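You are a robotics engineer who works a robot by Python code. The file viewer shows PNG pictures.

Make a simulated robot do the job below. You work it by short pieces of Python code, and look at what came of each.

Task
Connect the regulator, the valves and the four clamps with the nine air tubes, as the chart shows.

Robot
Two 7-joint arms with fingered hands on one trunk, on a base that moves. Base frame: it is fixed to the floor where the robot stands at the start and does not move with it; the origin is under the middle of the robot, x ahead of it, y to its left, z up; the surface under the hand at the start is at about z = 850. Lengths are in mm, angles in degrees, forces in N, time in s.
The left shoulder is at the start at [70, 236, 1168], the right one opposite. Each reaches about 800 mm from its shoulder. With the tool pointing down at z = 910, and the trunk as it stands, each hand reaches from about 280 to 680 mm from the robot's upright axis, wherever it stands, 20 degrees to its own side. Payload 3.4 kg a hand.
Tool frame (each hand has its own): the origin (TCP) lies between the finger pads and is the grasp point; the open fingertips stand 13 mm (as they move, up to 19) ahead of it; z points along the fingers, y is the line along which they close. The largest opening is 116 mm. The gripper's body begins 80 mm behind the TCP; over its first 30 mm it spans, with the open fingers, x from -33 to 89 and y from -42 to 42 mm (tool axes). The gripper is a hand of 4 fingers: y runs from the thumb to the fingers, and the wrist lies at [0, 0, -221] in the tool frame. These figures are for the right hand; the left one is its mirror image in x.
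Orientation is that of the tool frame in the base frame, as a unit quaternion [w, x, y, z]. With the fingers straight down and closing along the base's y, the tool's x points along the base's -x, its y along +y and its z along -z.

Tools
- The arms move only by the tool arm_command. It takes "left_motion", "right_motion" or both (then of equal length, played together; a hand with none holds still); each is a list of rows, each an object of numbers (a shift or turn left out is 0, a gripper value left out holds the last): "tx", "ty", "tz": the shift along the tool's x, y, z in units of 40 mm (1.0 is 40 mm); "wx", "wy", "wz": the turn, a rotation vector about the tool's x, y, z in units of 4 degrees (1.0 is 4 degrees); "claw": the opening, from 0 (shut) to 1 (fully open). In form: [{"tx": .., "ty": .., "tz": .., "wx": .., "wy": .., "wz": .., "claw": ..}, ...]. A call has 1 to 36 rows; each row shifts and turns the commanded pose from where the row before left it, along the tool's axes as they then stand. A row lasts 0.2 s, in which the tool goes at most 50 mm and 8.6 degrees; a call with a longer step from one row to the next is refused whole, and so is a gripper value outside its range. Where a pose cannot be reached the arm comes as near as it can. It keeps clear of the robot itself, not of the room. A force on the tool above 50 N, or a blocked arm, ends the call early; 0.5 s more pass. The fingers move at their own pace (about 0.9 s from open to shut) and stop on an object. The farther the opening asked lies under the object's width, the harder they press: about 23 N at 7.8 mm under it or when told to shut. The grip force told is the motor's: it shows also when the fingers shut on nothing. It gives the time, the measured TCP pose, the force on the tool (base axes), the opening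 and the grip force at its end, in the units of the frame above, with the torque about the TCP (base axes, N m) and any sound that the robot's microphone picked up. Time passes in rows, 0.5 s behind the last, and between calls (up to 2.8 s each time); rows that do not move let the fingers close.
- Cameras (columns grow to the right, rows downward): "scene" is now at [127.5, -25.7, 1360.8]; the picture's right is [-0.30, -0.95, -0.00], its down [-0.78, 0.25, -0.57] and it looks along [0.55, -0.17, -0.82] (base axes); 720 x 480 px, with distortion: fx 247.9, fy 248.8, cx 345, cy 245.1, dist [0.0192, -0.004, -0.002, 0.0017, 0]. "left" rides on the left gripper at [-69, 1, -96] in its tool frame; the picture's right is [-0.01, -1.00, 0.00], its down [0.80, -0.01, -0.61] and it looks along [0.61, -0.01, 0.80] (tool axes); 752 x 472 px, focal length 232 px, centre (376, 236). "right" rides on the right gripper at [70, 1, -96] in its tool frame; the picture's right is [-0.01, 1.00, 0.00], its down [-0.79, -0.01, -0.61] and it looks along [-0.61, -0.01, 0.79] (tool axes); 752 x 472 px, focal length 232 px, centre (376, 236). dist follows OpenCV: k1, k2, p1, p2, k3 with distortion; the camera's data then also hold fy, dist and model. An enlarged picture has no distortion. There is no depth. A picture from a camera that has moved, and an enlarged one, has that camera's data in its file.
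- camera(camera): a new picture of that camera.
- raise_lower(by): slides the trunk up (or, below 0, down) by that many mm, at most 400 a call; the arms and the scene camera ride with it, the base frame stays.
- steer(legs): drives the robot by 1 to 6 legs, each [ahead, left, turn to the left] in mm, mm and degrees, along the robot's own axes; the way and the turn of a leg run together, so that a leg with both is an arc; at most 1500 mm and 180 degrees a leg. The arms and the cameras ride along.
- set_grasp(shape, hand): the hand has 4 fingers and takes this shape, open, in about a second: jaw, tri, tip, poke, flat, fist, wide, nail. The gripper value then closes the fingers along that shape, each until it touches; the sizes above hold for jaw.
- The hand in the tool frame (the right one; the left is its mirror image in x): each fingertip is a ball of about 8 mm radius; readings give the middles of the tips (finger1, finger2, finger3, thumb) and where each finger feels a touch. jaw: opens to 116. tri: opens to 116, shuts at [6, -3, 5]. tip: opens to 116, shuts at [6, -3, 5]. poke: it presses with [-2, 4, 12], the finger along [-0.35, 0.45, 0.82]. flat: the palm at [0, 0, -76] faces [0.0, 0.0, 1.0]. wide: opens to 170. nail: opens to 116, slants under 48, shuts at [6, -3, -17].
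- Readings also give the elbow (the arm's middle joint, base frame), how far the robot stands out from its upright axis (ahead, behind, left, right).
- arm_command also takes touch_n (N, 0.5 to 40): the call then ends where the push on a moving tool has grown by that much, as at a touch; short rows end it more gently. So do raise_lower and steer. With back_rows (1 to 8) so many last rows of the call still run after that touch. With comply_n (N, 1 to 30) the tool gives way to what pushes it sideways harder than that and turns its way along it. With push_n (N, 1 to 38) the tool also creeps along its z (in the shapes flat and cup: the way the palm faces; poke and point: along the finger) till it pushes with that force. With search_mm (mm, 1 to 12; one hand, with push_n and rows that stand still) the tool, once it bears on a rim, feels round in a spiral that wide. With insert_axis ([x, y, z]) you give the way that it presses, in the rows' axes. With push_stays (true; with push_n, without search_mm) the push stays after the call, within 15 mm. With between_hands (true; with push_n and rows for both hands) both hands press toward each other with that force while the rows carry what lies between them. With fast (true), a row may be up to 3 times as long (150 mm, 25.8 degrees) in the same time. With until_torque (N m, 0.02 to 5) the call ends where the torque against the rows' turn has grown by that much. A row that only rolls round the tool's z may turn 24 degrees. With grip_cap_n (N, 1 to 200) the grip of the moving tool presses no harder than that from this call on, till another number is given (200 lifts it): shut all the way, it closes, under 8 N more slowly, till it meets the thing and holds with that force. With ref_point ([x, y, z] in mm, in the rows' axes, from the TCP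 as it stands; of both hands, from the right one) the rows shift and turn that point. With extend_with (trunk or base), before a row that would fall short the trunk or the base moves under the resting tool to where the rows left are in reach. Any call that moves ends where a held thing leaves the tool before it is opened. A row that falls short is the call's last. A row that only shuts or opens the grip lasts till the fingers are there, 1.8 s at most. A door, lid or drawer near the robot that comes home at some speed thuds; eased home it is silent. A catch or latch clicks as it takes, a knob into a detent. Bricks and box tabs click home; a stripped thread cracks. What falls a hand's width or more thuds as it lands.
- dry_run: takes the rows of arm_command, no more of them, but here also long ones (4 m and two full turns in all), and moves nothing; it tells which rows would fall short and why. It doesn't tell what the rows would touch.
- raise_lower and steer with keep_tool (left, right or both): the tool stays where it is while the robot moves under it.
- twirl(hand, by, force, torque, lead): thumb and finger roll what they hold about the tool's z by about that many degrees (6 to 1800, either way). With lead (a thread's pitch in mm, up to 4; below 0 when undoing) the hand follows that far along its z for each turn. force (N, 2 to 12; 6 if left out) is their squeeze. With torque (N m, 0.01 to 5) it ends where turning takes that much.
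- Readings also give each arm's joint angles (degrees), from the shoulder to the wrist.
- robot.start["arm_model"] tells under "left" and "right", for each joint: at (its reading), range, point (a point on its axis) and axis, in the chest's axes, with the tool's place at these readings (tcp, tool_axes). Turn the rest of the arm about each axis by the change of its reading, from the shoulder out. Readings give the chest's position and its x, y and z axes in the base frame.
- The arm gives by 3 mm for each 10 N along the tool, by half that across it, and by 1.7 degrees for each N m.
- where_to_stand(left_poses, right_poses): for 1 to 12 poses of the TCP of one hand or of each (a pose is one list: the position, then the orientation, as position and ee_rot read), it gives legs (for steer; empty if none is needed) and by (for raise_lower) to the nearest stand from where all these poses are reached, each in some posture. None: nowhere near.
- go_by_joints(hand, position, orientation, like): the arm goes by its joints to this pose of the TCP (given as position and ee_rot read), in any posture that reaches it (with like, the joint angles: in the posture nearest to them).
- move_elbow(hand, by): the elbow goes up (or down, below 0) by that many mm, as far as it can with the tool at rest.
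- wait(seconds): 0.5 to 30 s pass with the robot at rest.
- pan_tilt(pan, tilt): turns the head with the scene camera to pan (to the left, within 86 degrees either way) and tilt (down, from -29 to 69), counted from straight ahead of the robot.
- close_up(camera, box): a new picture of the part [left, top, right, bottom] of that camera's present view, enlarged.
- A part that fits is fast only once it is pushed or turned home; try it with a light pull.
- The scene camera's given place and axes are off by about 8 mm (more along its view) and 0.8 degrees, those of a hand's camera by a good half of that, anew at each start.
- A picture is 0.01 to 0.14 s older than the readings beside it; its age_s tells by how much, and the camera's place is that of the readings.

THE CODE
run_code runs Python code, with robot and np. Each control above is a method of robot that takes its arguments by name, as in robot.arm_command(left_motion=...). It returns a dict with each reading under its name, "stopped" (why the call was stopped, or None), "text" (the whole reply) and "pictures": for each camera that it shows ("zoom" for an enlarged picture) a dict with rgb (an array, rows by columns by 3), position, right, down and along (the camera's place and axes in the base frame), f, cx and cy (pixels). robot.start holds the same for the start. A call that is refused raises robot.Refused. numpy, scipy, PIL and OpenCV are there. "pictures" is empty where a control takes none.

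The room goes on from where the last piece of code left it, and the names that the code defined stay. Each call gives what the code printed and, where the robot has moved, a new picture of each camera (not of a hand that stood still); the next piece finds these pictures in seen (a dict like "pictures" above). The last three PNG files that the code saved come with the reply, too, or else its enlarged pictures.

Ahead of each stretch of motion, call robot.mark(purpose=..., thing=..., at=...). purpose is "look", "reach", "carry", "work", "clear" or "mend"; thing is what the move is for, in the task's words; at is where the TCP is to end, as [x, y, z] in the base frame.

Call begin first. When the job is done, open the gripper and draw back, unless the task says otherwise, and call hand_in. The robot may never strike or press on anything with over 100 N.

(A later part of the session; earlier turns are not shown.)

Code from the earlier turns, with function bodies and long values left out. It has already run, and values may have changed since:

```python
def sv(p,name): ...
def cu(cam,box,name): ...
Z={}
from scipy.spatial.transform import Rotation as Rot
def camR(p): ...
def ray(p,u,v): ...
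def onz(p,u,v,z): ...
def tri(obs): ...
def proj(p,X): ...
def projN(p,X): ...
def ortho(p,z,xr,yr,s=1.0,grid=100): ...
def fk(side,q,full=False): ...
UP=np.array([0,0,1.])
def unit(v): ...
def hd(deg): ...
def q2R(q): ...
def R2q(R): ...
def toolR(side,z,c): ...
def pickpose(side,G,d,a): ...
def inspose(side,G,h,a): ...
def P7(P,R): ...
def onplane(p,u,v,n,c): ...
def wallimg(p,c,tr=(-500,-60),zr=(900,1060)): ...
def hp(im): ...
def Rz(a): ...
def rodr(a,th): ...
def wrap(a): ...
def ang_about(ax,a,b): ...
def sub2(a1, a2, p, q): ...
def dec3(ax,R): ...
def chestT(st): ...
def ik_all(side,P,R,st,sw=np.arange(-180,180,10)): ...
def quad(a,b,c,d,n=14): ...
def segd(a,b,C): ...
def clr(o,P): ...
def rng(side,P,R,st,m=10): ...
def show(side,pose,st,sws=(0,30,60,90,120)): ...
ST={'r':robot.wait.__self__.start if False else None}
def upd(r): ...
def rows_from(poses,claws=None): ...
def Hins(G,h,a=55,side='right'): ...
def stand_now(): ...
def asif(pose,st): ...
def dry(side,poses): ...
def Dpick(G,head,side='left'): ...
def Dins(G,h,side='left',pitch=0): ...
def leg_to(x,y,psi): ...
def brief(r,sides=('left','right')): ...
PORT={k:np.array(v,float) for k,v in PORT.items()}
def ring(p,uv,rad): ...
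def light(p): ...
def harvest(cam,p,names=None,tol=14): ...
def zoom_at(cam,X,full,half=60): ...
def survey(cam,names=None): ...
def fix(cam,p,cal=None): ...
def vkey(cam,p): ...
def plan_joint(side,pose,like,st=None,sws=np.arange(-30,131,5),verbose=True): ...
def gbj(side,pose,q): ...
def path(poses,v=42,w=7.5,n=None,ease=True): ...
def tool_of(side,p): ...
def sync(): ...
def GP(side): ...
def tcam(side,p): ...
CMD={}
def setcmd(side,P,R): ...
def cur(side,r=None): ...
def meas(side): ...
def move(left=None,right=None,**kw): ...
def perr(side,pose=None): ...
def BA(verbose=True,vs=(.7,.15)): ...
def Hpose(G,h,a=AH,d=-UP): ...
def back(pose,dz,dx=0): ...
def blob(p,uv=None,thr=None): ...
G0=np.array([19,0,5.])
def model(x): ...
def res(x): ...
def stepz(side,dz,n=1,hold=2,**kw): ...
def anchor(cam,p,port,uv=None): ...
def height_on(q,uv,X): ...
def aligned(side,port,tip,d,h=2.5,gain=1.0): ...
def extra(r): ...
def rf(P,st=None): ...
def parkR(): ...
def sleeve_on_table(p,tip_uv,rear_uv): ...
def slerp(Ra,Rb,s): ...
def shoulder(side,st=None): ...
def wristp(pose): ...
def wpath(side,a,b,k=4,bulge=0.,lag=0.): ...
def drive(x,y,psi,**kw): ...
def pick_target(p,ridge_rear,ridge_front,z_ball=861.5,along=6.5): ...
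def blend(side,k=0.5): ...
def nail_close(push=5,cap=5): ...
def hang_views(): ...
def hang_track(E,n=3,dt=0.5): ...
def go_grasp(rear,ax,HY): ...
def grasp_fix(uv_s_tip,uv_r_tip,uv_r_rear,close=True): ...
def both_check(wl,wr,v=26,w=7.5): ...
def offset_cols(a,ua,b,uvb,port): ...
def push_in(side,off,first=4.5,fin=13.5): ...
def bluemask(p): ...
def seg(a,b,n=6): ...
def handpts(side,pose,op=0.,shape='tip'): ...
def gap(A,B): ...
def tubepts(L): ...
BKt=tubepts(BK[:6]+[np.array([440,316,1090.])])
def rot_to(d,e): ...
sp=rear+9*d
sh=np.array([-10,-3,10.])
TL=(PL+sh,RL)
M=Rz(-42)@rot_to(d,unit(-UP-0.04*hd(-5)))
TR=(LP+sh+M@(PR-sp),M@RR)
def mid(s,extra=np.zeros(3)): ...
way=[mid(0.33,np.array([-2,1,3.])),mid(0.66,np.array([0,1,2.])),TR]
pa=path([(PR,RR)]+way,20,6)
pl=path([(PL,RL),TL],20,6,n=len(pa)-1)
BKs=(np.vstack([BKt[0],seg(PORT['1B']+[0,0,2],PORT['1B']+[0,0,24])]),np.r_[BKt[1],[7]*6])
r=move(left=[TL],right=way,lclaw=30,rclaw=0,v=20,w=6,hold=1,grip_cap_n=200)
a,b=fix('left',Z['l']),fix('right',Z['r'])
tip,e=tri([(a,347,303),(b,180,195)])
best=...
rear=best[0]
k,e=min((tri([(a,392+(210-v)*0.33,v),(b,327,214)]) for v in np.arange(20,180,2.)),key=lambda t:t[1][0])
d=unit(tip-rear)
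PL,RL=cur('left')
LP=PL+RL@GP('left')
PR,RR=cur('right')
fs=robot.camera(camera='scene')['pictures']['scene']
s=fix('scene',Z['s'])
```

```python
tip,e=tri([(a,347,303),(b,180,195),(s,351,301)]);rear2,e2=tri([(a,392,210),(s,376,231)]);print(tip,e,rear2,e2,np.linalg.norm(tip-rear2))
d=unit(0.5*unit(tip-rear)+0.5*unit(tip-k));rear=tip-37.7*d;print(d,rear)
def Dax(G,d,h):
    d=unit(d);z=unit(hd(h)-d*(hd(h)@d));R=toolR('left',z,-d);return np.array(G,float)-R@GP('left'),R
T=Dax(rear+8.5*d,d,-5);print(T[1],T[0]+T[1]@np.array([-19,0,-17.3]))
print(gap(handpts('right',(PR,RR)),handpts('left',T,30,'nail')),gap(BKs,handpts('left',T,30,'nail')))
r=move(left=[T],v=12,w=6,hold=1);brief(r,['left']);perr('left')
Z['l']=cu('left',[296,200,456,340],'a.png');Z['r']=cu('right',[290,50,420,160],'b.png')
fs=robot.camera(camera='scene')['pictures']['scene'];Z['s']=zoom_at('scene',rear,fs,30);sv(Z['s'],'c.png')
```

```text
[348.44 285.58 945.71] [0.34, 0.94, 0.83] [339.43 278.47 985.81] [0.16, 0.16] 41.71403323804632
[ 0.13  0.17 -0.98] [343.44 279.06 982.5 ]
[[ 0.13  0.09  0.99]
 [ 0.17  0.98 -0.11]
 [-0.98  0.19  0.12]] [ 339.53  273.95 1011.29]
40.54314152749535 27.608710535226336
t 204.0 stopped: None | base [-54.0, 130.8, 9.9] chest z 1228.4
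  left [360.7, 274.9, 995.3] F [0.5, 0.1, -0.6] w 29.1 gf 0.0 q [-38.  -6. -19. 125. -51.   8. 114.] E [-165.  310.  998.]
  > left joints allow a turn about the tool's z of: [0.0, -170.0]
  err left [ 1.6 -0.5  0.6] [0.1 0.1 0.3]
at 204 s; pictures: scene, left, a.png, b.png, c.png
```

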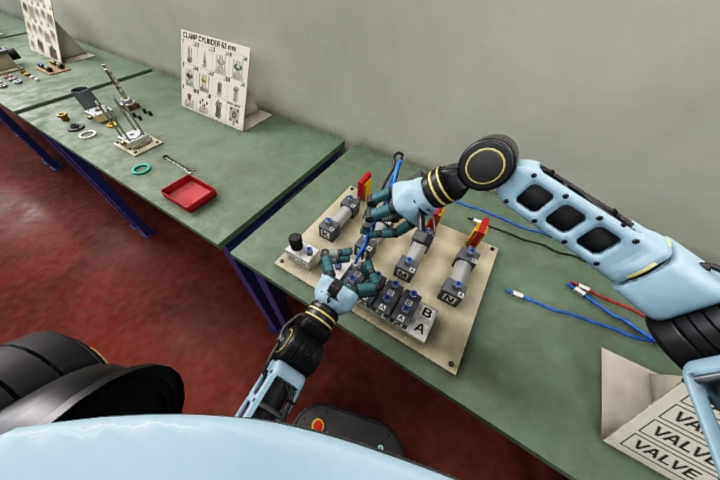

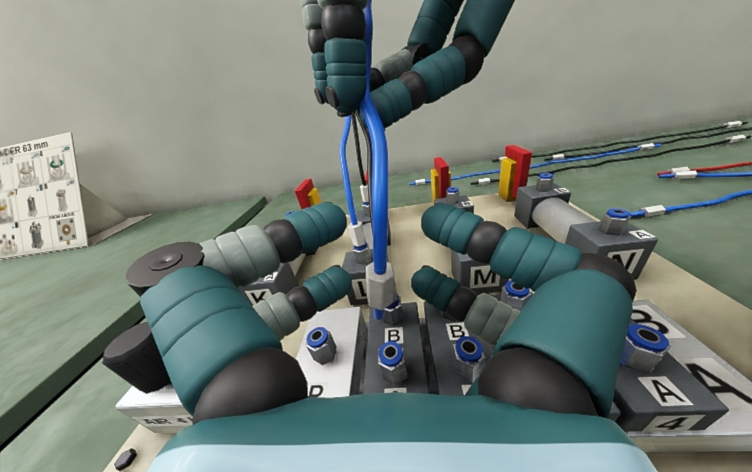

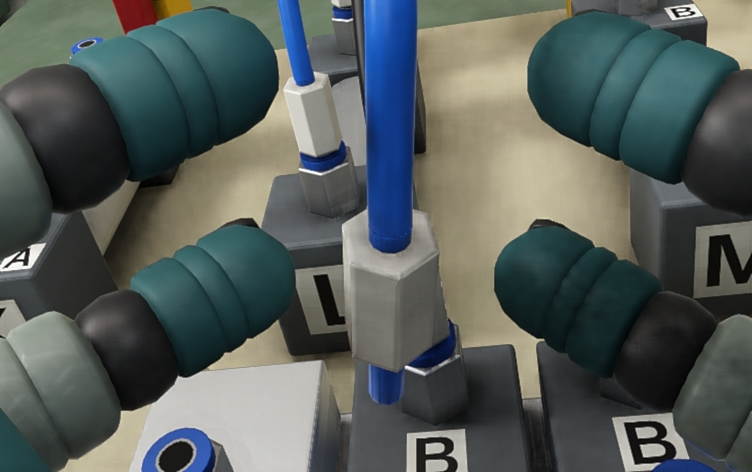

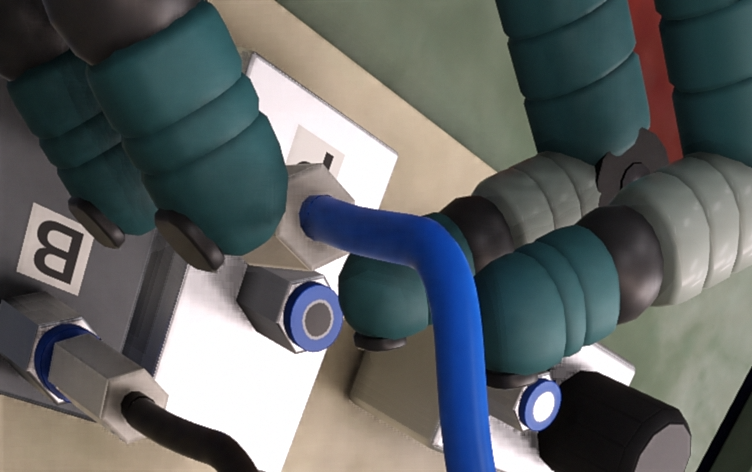

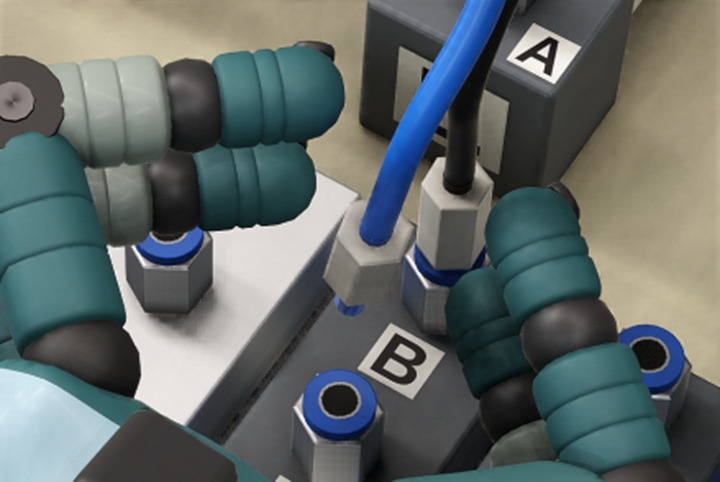

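```python
a,b,s=fix('left',Z['l']),fix('right',Z['r']),fix('scene',Z['s'])
Pt,Rt=tool_of('left',Z['l'])
def tl(X): return (Rt.T@(X-Pt)).round(1)
for name,obs in (('rear LR',[(a,390,243),(b,312,216)]),('rear LS',[(a,390,243),(s,374,237)]),('rear RS',[(b,312,216),(s,374,237)]),('tip LS',[(a,386,397),(s,349,307)])):
    X,e=tri(obs);print(name,X,e,tl(X))
X,e=min((tri([(a,390,v),(b,432,240)]) for v in np.arange(-100,200,2.)),key=lambda t:t[1][0]);print('kink',X,e,tl(X))
t=tcam('left',Z['l'])
for z in (-23,-20,-17,-14):
    q=[onz(t,*uv,z) for uv in ((390,243),(386,397),(343,235),(440,240))];print(z,q[0].round(1),q[1].round(1),np.linalg.norm(q[0]-q[1]).round(1),np.linalg.norm(q[2]-q[3]).round(1))
# the fingers' own tips seen by right and scene cameras
ft=np.array(ST['r']['left_fingertips']);print(ft)
for f in ft: X=Pt+Rt@f;print(proj(a,X).round(),proj(b,X).round(),proj(s,X).round())
```

```text
rear LR [341.61 279.58 985.22] [0.31, 0.31] [  7.5   1.1 -20.5]
rear LS [339.   278.8  986.77] [0.55, 0.55] [  5.5   0.4 -22.9]
rear RS [341.2  279.64 984.2 ] [1.01, 1.01] [  8.5   1.  -21.1]
tip LS [346.32 285.18 948.62] [0.49, 0.49] [ 44.8   0.1 -20.6]
kink [ 338.52  274.11 1018.19] [0.02, 0.02] [-26.    1.7 -19.3]
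-23 [  5.2   1.  -23. ] [ 40.8   0.7 -23. ] 35.6 12.9
-20 [  8.3   0.8 -20. ] [ 45.4   0.5 -20. ] 37.1 13.4
-17 [ 11.5   0.7 -17. ] [ 50.1   0.4 -17. ] 38.6 14.0
-14 [ 14.7   0.6 -14. ] [ 54.7   0.3 -14. ] 40.0 14.5
[[-19.3  22.8 -17.8]
 [ 19.4  23.1 -16. ]
 [ 19.1 -22.7 -16.7]
 [-19.1 -22.6 -16.2]]
[212.  66.] [519. 308.] [297.  88.]
[241. 273.] [383. 294.] [274. 169.]
[544. 278.] [120. 168.] [487. 304.]
[588.  64.] [225. 178.] [531. 221.]
at 204 s; pictures: none, as the robot has not moved
```

```python
P,R=cur('left');r=move(left=[(P+R@np.array([-3,0,-3.0]),R)],check=False)
r=upd(robot.arm_command(left_motion=[{"claw":0.0},{"tz":0}],grip_cap_n=6));print(r['left_grip_width'],r['left_grip_force'],r['left_fingertips'],r.get('left_touch'))
Z['l']=cu('left',[296,200,456,340],'a.png');Z['r']=cu('right',[290,50,420,160],'b.png')
```

```text
2.9 5.8 [[-19.4, 9.3, -17.3], [19.0, 11.7, -18.3], [18.7, -11.8, -17.8], [-19.1, -9.0, -15.9]] [None, [19.2, 6.8, -19.3], [18.9, -6.8, -15.9], None]
at 207 s; pictures: scene, left, a.png, b.png
```

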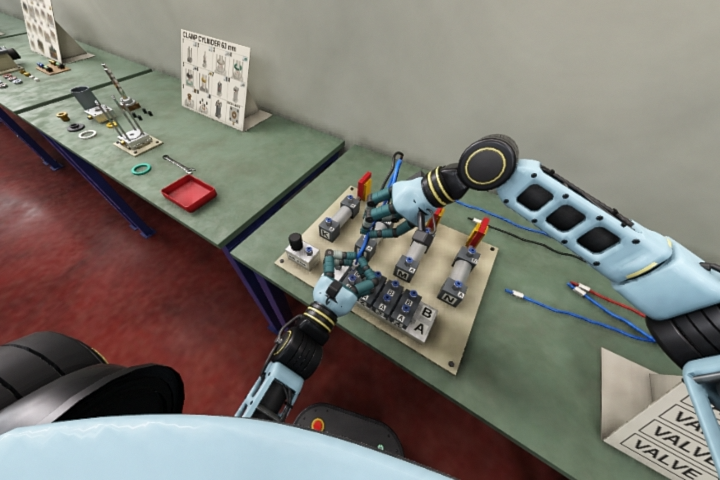

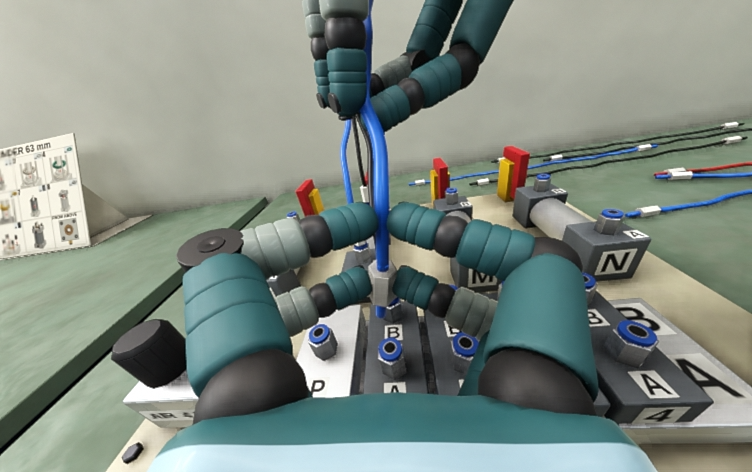

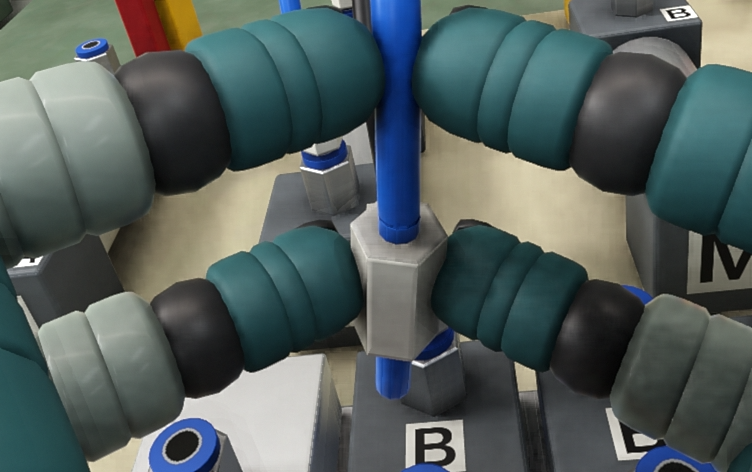

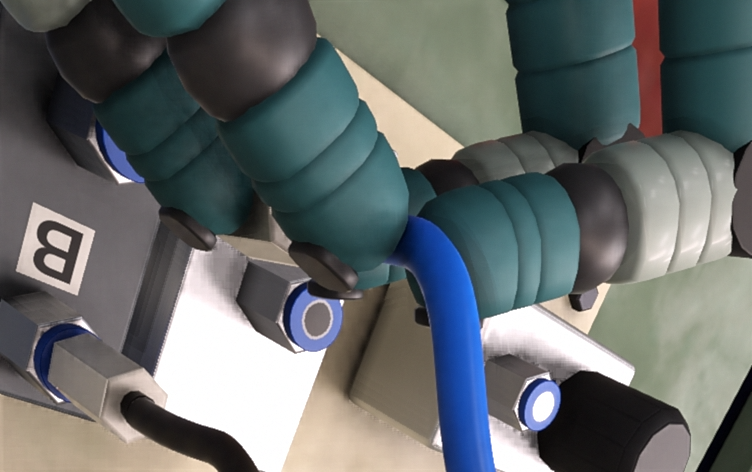

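```python
r=upd(robot.arm_command(left_motion=[{"claw":0.0}],grip_cap_n=15));print(r['left_grip_force'],r['left_fingertips'],r.get('left_touch'))
PR,RR=cur('right');robot.mark(purpose='clear',thing='blue tube',at=[428,190,1010])
r=upd(robot.arm_command(right_motion=[{"claw":30/116.},{"tz":0}]));print(r['left_fingertips'],r.get('left_touch'))
Z['l']=cu('left',[296,200,456,340],'a.png');Z['r']=cu('right',[290,50,420,160],'b.png')
TRv=Hpose([428,180,1005],68);wr=[(PR-50*RR[:,2]+[0,-10,0],RR),TRv]
for P,R in path([(PR,RR)]+wr,30,7): print(P.round(),gap(handpts('right',(P,R),30),BKt).round(),gap(handpts('right',(P,R),30),handpts('left',cur('left'),6,'nail')).round())
```

```text
15.7 [[-19.4, 9.3, -17.3], [19.0, 10.1, -17.9], [18.7, -11.8, -17.8], [-19.6, -7.8, -16.5]] [None, [19.2, 5.5, -19.7], [19.2, -7.0, -17.2], None]
[[-19.4, 9.3, -17.3], [19.0, 10.1, -17.9], [18.7, -11.8, -17.8], [-19.6, -7.8, -16.5]] [None, [18.8, 5.7, -18.7], [18.9, -6.9, -16.6], None]
[ 394.  271. 1060.] 14.0 38.0
[ 395.  260. 1071.] 23.0 48.0
[ 398.  240. 1090.] 45.0 70.0
[ 402.  225. 1098.] 60.0 86.0
[ 406.  217. 1097.] 66.0 88.0
[ 409.  211. 1096.] 70.0 88.0
[ 413.  205. 1093.] 73.0 88.0
[ 416.  200. 1088.] 74.0 87.0
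[ 420.  196. 1080.] 73.0 85.0
[ 423.  193. 1069.] 70.0 82.0
[ 427.  191. 1053.] 65.0 79.0
[ 430.  190. 1032.] 60.0 68.0
[ 432.  190. 1021.] 58.0 64.0
at 208 s; pictures: scene, right, a.png, b.png
```

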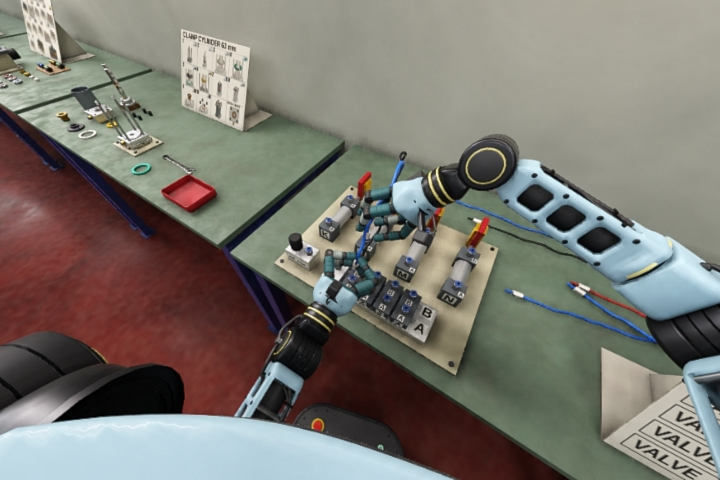

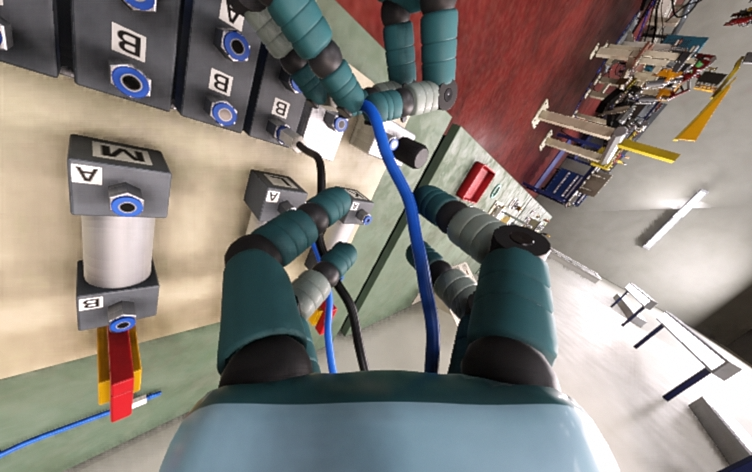

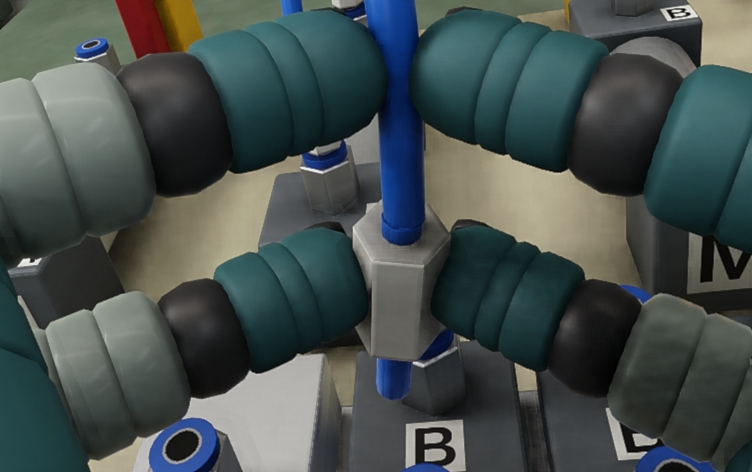

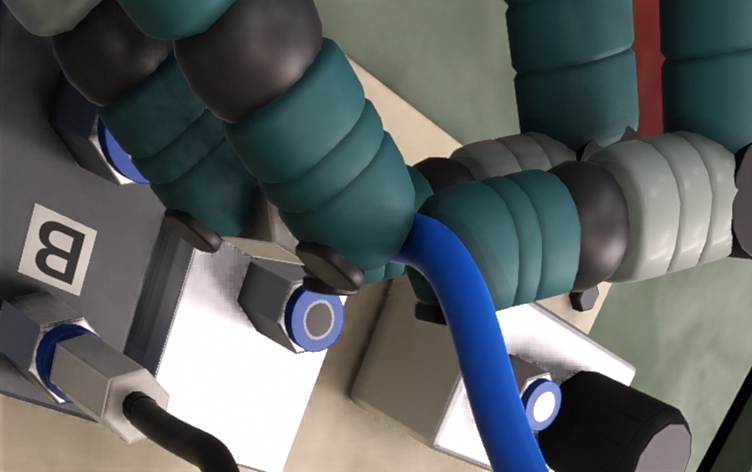

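```python
TLh=Dins(PORT['1A']+[0,0,29+7],-5,pitch=0.5)
wr=[(PR-45*RR[:,2]+[0,-10,0],RR),(0.5*(PR-45*RR[:,2]+TRv[0])+[0,-22,12],slerp(RR,TRv[1],0.5)),TRv]
robot.mark(purpose='carry',thing='blue tube end for valve 1 port A',at=[float(v) for v in TLh[0]])
r=move(left=[TLh],right=wr,v=32,w=7,hold=1);brief(r);perr('left');print(r['left_fingertips'],r.get('left_touch'))
Z['l']=cu('left',[346,240,416,345],'a.png');fr=robot.camera(camera='right')['pictures']['right'];Z['r']=zoom_at('right',PORT['1A']+[0,0,12],fr,45);sv(Z['r'],'b.png')
```

```text
t 211.3 stopped: None | base [-54.0, 130.8, 9.9] chest z 1224.8
  left [358.7, 279.6, 979.9] F [-0.3, 0.1, 0.4] w 2.4 gf 15.0 q [-37.   1. -22. 129. -44.  -4. 121.] E [-166.  341.  990.]
  right [430.6, 188.6, 1021.7] F [0.5, -1.0, -0.7] w 31.1 gf 0.0 q [ 69.  48. -74. 118.  70. -55. -79.] E [ 280. -236. 1158.]
  > left_touch: [-, [18.6, 5.6, -19.3], [19.5, -7.0, -16.5], -]
  > left joints allow a turn about the tool's z of: [360.0, -150.0]
  > right joints allow a turn about the tool's z of: [290.0, -100.0]
  err left [ 1.2 -2.1  0.1] [ 0.2 -0.3  0.1]
[[-19.4, 9.3, -17.3], [19.0, 10.1, -17.9], [18.7, -11.8, -17.8], [-19.6, -7.8, -16.5]] [None, [18.6, 5.6, -19.3], [19.5, -7.0, -16.5], None]
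at 211 s; pictures: scene, right, left, a.png, b.png
```

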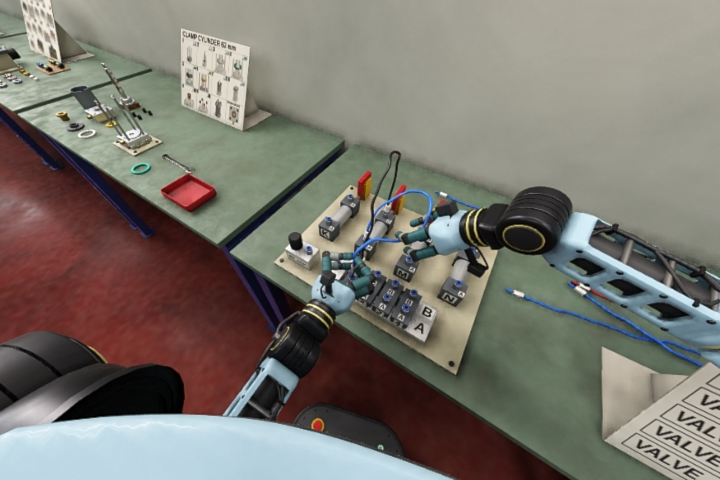

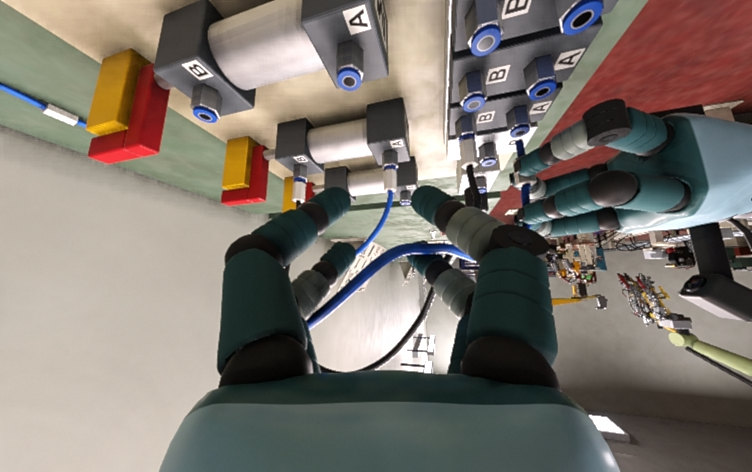

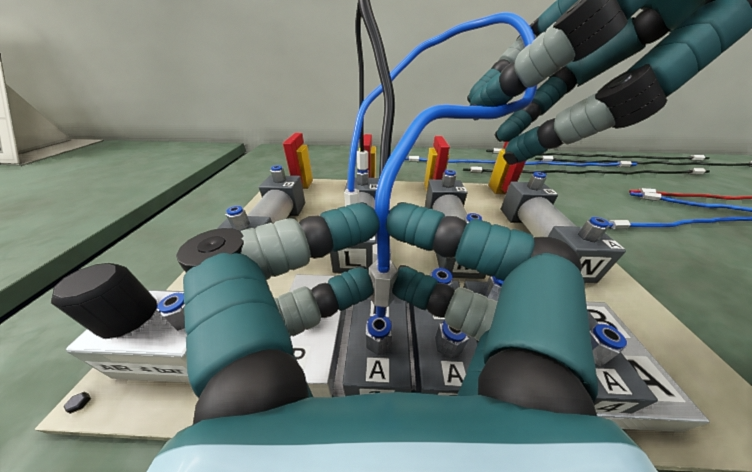

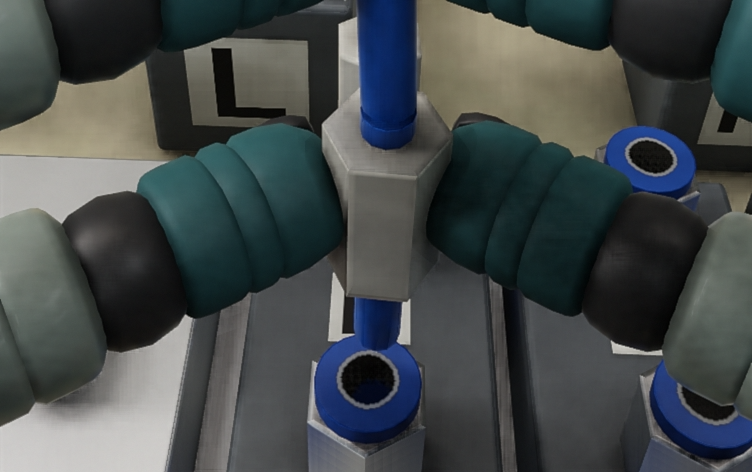

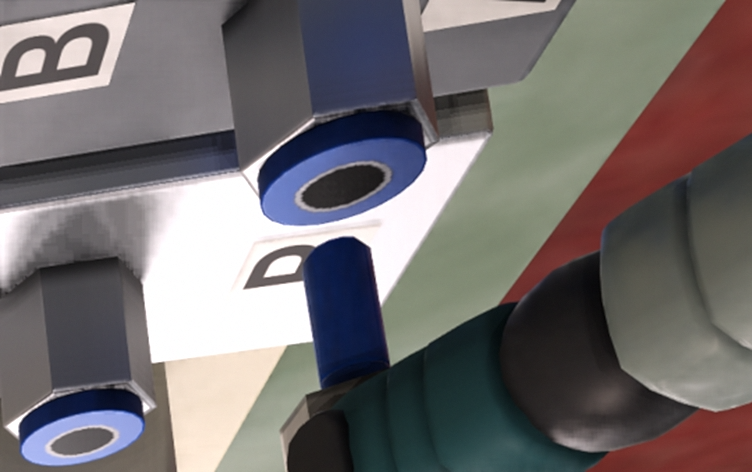

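```python
A=anchor('left',Z['l'],'1A',(367.5,381));B=anchor('right',Z['r'],'1A',(343,187))
tip,e=tri([(A,377.5,334),(B,339,252)]);print(tip-PORT['1A'],e,offset_cols(A,377.5,B,(339,252),'1A'))
t=tcam('left',Z['l']);Pt,Rt=tool_of('left',Z['l']);print('tip in tool',Rt.T@(tip-Pt))
for z in (-20,-18,-16):
    q=[onz(t,*uv,z) for uv in ((388,133),(377.5,334))];print(z,q[0].round(1),q[1].round(1),np.linalg.norm(q[0]-q[1]).round(1))
up_=min((tri([(A,378.5,v),(B,355,380)]) for v in np.arange(200,334,1.)),key=lambda t:t[1][0]);print(up_,unit(tip-up_[0]))
```

```text
[ 1.54 -1.38  7.81] [0.18, 0.18] [ 1.37 -1.28  7.63]
tip in tool [ 45.75  -1.28 -17.73]
-20 [  6.7  -0.7 -20. ] [ 42.1  -0.7 -20. ] 35.4
-18 [  8.7  -0.9 -18. ] [ 45.1  -0.8 -18. ] 36.4
-16 [ 10.8  -1.  -16. ] [ 48.1  -1.  -16. ] 37.3
(array([341.58, 282.17, 946.34]), [0.02, 0.02]) [ 0.01 -0.02 -1.  ]
at 211 s; pictures: none, as the robot has not moved
```

```python
P,R=cur('left');r=move(left=[(P-[1.45,-1.35,7.7-2.5],R)],v=6,hold=1,check=False)
Z['l']=cu('left',[346,240,416,345],'a.png');fr=robot.camera(camera='right')['pictures']['right'];Z['r']=zoom_at('right',PORT['1A']+[0,0,12],fr,45);sv(Z['r'],'b.png')
```

```text
at 212 s; pictures: scene, left, a.png, b.png
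```

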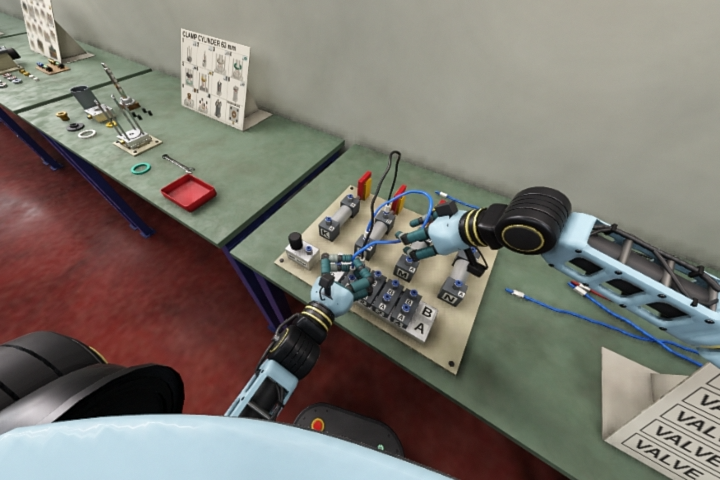

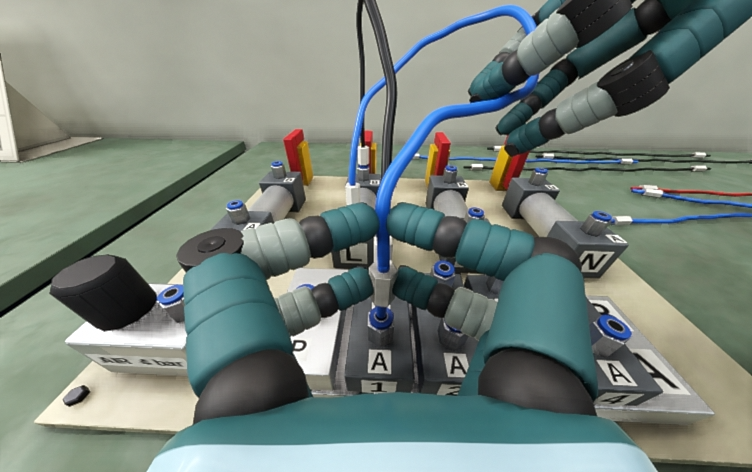

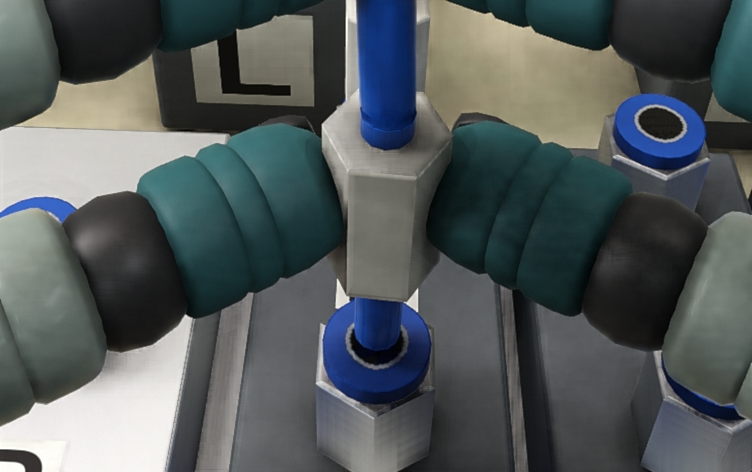

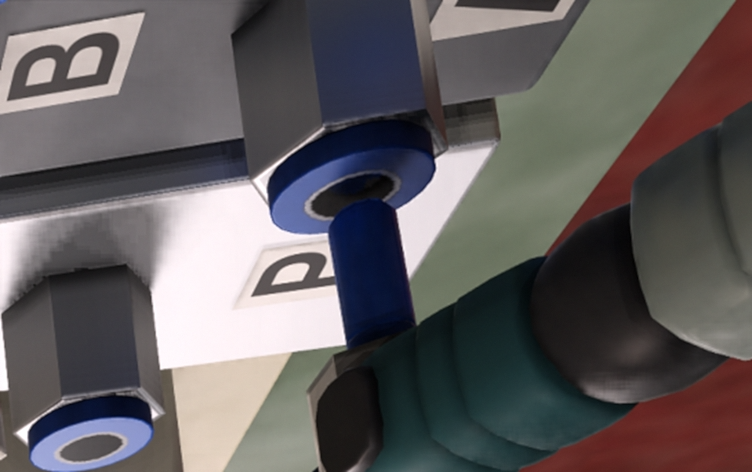

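```python
A=anchor('left',Z['l'],'1A',(377,347));B=anchor('right',Z['r'],'1A',(352.5,196))
off=offset_cols(A,377.5,B,(363,214),'1A');print(off)
robot.mark(purpose='work',thing='blue tube end into valve 1 port A',at=[float(v) for v in cur('left')[0]-[0,0,16]])
r=push_in('left',off)
Z['l']=cu('left',[346,240,416,345],'a.png');fr=robot.camera(camera='right')['pictures']['right'];Z['r']=zoom_at('right',PORT['1A']+[0,0,12],fr,45);sv(Z['r'],'b.png')
```

```text
[-0.69  0.06  2.16]
 enter None [359.0, 280.8, 966.8] [-0.5, -0.2, 2.1]
 home stopped in row 7 (left [357.8, 281.6, 955.8] [0.0, -0.9, 4.2] hand depth 16.6 gf 14.6 ["stopped in row 7 (left hand): the force on the tool changed by as much as was asked; the commanded pose now lies on the row's line, as far along as the tool got"]
at 216 s; pictures: scene, left, a.png, b.png
```

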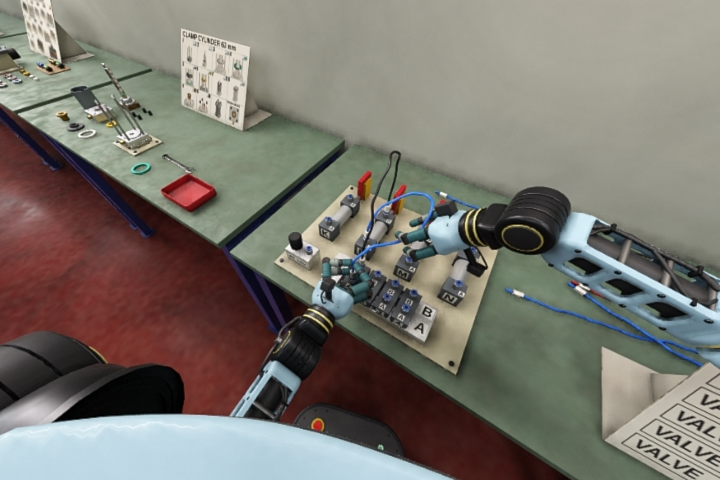

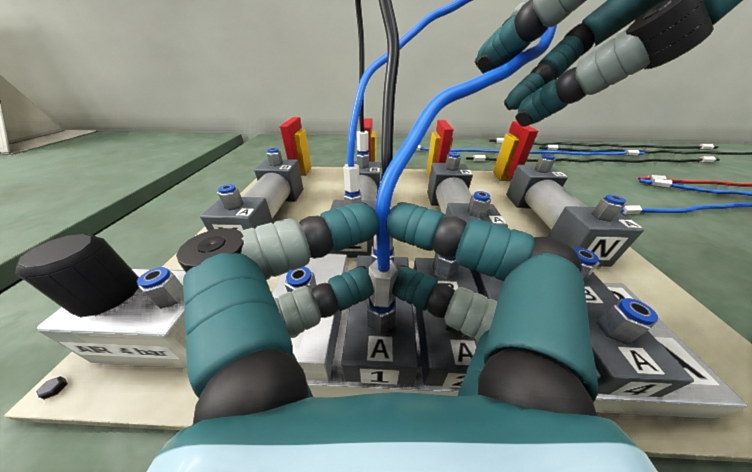

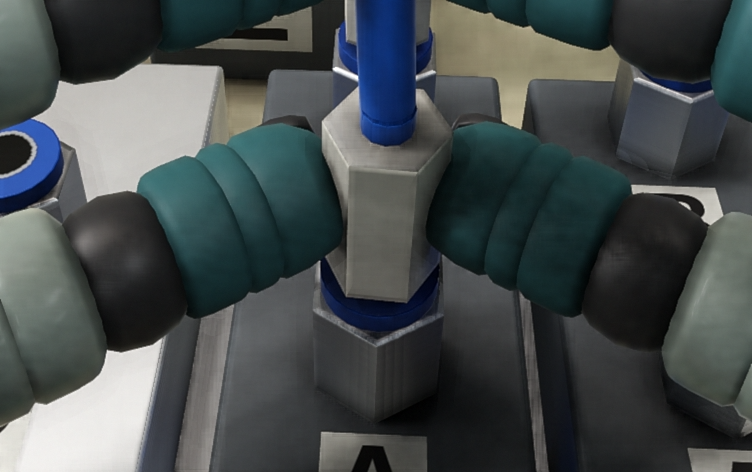

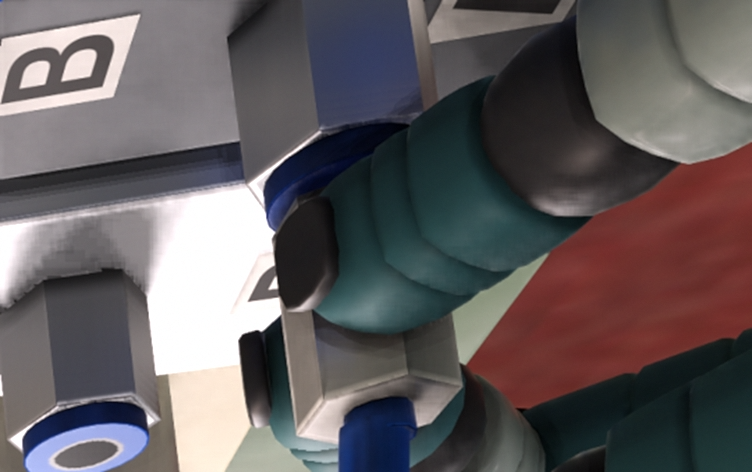

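```python
B=anchor('right',Z['r'],'1A',(349,200))
o,dd=ray(B,378,412);X=PORT['1A'];t_=((X-o)[:2]@dd[:2])/(dd[:2]@dd[:2]);print('rear over collet',(o+t_*dd-X).round(1))
robot.mark(purpose='clear',thing='blue tube end in valve 1 port A',at=[float(v) for v in cur('left')[0]])
r=upd(robot.arm_command(left_motion=[{"claw":24/116.},{"tz":0}]));brief(r,['left']);CMD['left']=meas('left')
fr=robot.camera(camera='right')['pictures']['right'];Z['r']=zoom_at('right',PORT['1A']+[0,0,12],fr,45);sv(Z['r'],'b.png')
fs=robot.camera(camera='scene')['pictures']['scene'];Z['s']=zoom_at('scene',np.array([440,240,1040.]),fs,95);sv(Z['s'],'a.png')
```

```text
rear over collet [-0. -0. 23.]
t 217.8 stopped: None | base [-54.0, 130.8, 9.9] chest z 1224.8
  left [357.5, 281.3, 956.3] F [0.3, 0.6, 0.3] w 24.7 gf 0.0 q [-38.  -3. -19. 124. -44.   1. 120.] E [-165.  328.  991.]
  > left joints allow a turn about the tool's z of: [80.0, -170.0]
at 218 s; pictures: scene, left, b.png, a.png
```

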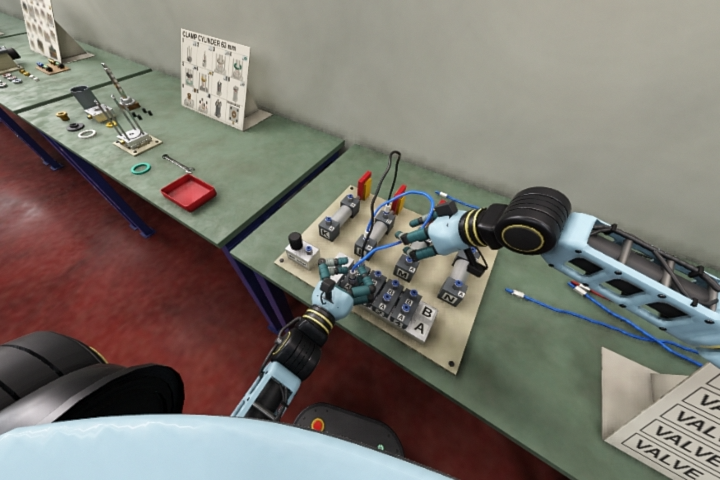

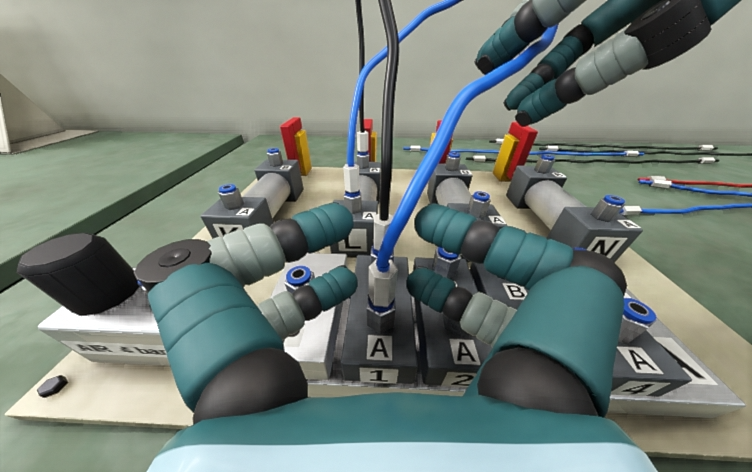

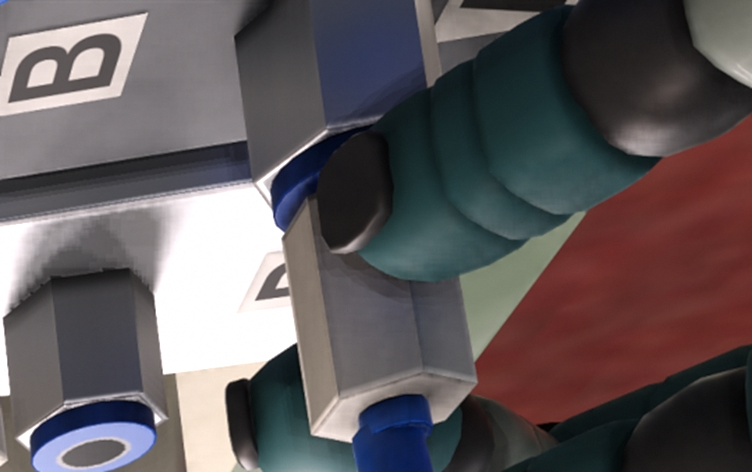

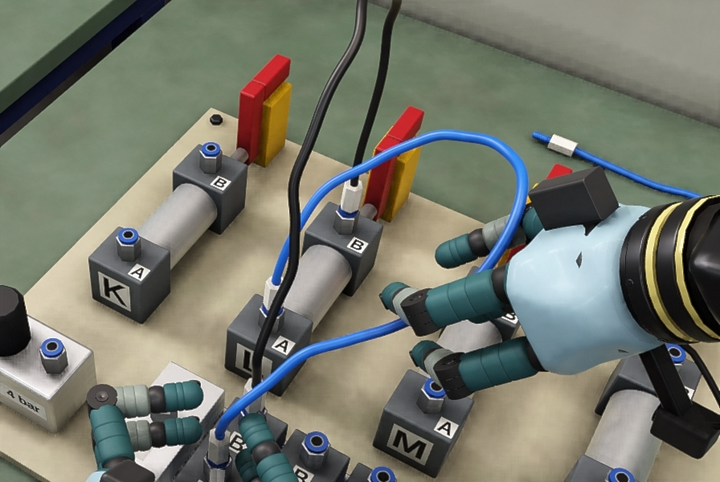

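```python
fr=robot.camera(camera='right')['pictures']['right'];fl=robot.camera(camera='left')['pictures']['left']
S_=fix('scene',Z['s']);L_=fix('left',fl);R_=fix('right',fr)
def dense(L,n=300):
    L=np.array(L,float);s=np.r_[0,np.cumsum(np.linalg.norm(np.diff(L,axis=0),axis=1))];t=np.linspace(0,s[-1],n);return np.array([np.interp(t,s,L[:,i]) for i in range(L.shape[1])]).T
def trace(pa,La,pb,Lb):
    D=dense(Lb);out=[]
    for uv in La:
        res=[tri([(pa,*uv),(pb,*q)]) for q in D];i=int(np.argmin([e[0] for _,e in res]));print(uv,D[i].round(),res[i][0].round(),res[i][1][0]);out.append(res[i][0])
    return out
sv(fr,'a.png');sv(cu('right',[280,160,520,400],'b.png'),'b.png')
b1=trace(L_,[(384,262),(395,232),(430,160),(465,95),(500,75),(540,48)],S_,[(221,430),(232,408),(300,354),(405,325),(450,300)])
b2=trace(L_,[(352,160),(355,100),(370,65),(410,32),(450,5)],S_,[(274,280),(290,240),(320,195),(370,162),(430,137),(480,140),(515,160)])
PR,RR=cur('right');print([(PR+RR@np.array(f)).round() for f in ST['r']['right_fingertips']])
```

```text
(384, 262) [221. 430.] [341. 282. 952.] 0.59
(395, 232) [226. 420.] [337. 279. 972.] 0.0
(430, 160) [245. 398.] [ 337.  269. 1001.] 0.0
(465, 95) [307. 352.] [ 369.  248. 1015.] 0.0
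(500, 75) [231. 410.] [ 312.  267. 1025.] 0.0
(540, 48) [228. 417.] [ 305.  266. 1029.] 0.06
(352, 160) [365. 166.] [676. 298. 879.] 0.05
(355, 100) [290. 239.] [ 455.  290. 1002.] 0.6
(370, 65) [333. 186.] [ 490.  278. 1021.] 0.01
(410, 32) [414. 144.] [ 523.  241. 1043.] 0.06
(450, 5) [470. 139.] [ 521.  210. 1060.] 0.01
[array([ 406.,  187., 1006.]), array([ 417.,  215., 1031.]), array([ 460.,  198., 1031.]), array([ 450.,  170., 1006.])]
at 218 s; pictures: a.png, b.png
```

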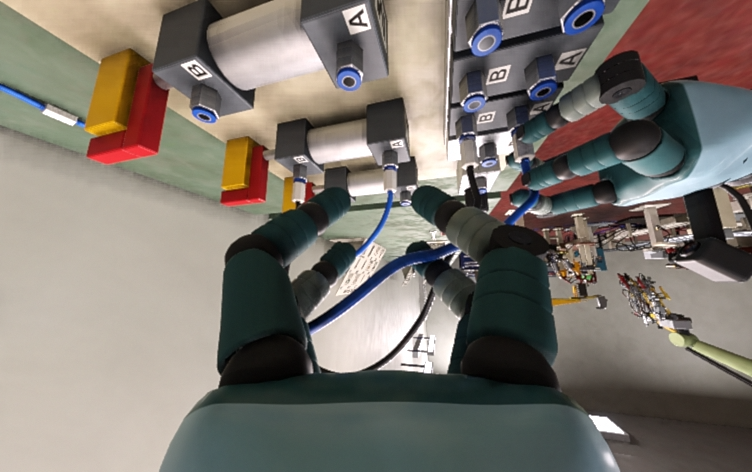

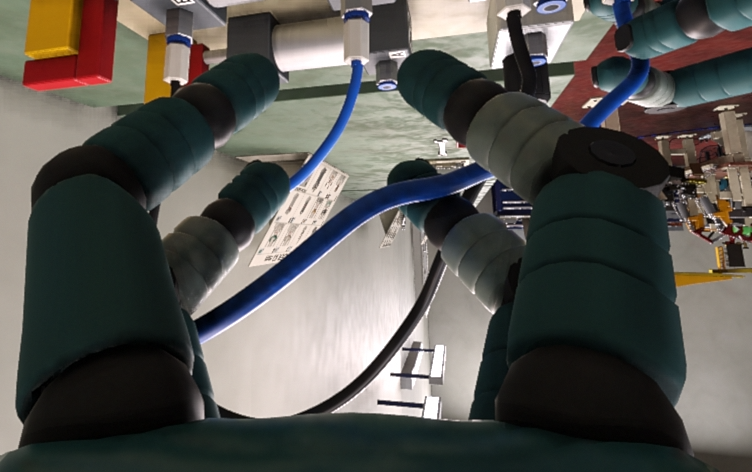

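```python
b1=trace(R_,[(535,198),(512,220),(455,250),(410,258),(370,285),(340,310),(315,327)],S_,[(221,430),(232,408),(300,354),(405,325),(480,272),(510,235),(522,190),(515,160)])
b2=trace(R_,[(391,200),(380,228),(360,250)],S_,[(274,280),(290,240),(320,195),(370,162),(430,137),(480,140),(515,160)])
bk=trace(R_,[(432,290),(415,325),(385,360),(350,370)],S_,[(257,370),(285,300),(293,190),(320,110),(357,40),(363,0)])
Ld=dense([(352,160),(355,100),(370,65),(410,32),(450,5)])
pl0=seen['left'];
```

```text
(535, 198) [232. 408.] [337. 276. 986.] 0.04
(512, 220) [276. 373.] [ 356.  259. 1005.] 0.03
(455, 250) [391. 329.] [ 393.  210. 1030.] 0.06
(410, 258) [434. 304.] [ 415.  195. 1035.] 0.01
(370, 285) [475. 276.] [ 431.  180. 1048.] 0.11
(340, 310) [499. 249.] [ 444.  174. 1060.] 0.03
(315, 327) [513. 224.] [ 456.  172. 1068.] 0.07
(391, 200) [277. 273.] [459. 297. 963.] 0.01
(380, 228) [295. 232.] [470. 292. 994.] 0.01
(360, 250) [324. 192.] [ 488.  282. 1016.] 0.11
(432, 290) [291. 222.] [ 418.  280. 1055.] 0.06
(415, 325) [303. 161.] [ 435.  283. 1085.] 0.16
(385, 360) [333.  85.] [ 462.  281. 1115.] 0.05
(350, 370) [359.  28.] [ 497.  281. 1128.] 0.06
at 218 s; pictures: none, as the robot has not moved
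```

```python
c0=PORT['1A']+[0,0,28];ax=unit(PORT['LA']-PORT['1A']);PR,RR=cur('right')
def about(a): M=Rot.from_rotvec(-np.radians(a)*ax).as_matrix();return (c0+M@(PR-c0),M@RR)
wr=[about(a) for a in (10,20,30)]
BKt=tubepts([PORT['1B']+[0,0,25],np.array([379,280,975.]),np.array([389,281,1001.])]+bk)
for T in wr: print(T[0].round(),wristp(T).round(),gap(handpts('right',T,31),BKt).round(),gap(handpts('right',T,70),BKt).round())
PL,RL=cur('left');TL=(PL-50*hd(-5)+[0,0,12],RL);print(np.linalg.norm(wristp(TL)-shoulder('left')))
move(left=[TL],right=wr,v=20,w=5,dryonly=True)
```

```text
[ 430.  203. 1038.] [ 370.   96. 1223.] 40.0 34.0
[ 428.  219. 1053.] [ 364.  145. 1252.] 24.0 22.0
[ 425.  237. 1064.] [ 357.  199. 1271.] 8.0 13.0
288.6150171156724
8 rows; every row is in reach
left fingertips at the last pose, as now bent (base frame): [[292.0, 307.0, 986.0], [291.0, 307.0, 948.0], [288.0, 267.0, 948.0], [289.0, 267.0, 986.0]]
right fingertips at the last pose, as now bent (base frame): [[400.0, 227.0, 1049.0], [410.0, 262.0, 1058.0], [452.0, 247.0, 1069.0], [443.0, 212.0, 1061.0]]
at 218 s; pictures: scene
```

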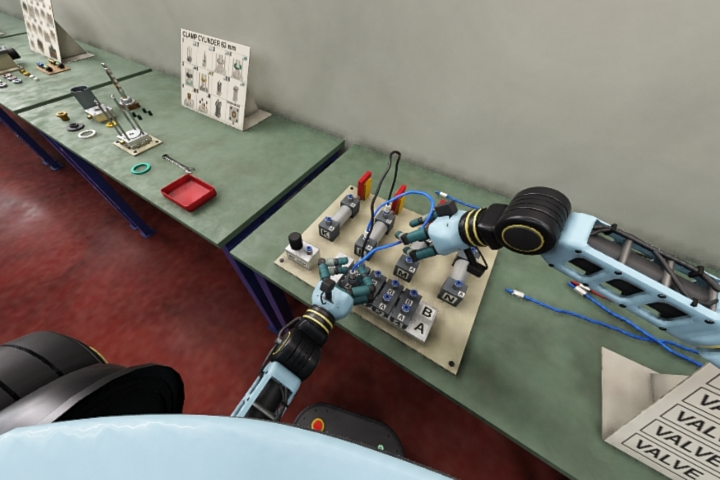

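```python
TL=(PL-55*hd(-5)+[0,0,6],RL)
robot.mark(purpose='mend',thing='blue tube loop between valve 1 and clamp L',at=[float(v) for v in wr[-1][0]])
r=move(left=[TL],right=wr,v=20,w=5,hold=1);brief(r)
fs=robot.camera(camera='scene')['pictures']['scene'];Z['s']=zoom_at('scene',np.array([440,240,1040.]),fs,95);sv(Z['s'],'a.png')
```

```text
t 220.1 stopped: None | base [-54.0, 130.8, 9.9] chest z 1226.0
  left [302.6, 286.2, 960.4] F [0.6, 0.2, 0.0] w 24.3 gf 0.1 q [-52.  -4. -17. 131. -43.   9. 116.] E [-213.  319. 1034.]
  right [424.2, 236.1, 1064.1] F [-0.3, 1.3, -0.5] w 31.3 gf 0.0 q [ 88.  19. -80. 100.  71. -90. -73.] E [ 331. -105. 1224.]
  > left joints allow a turn about the tool's z of: [40.0, -160.0]
  > right joints allow a turn about the tool's z of: [260.0, -100.0]
at 220 s; pictures: scene, right, left, a.png
```

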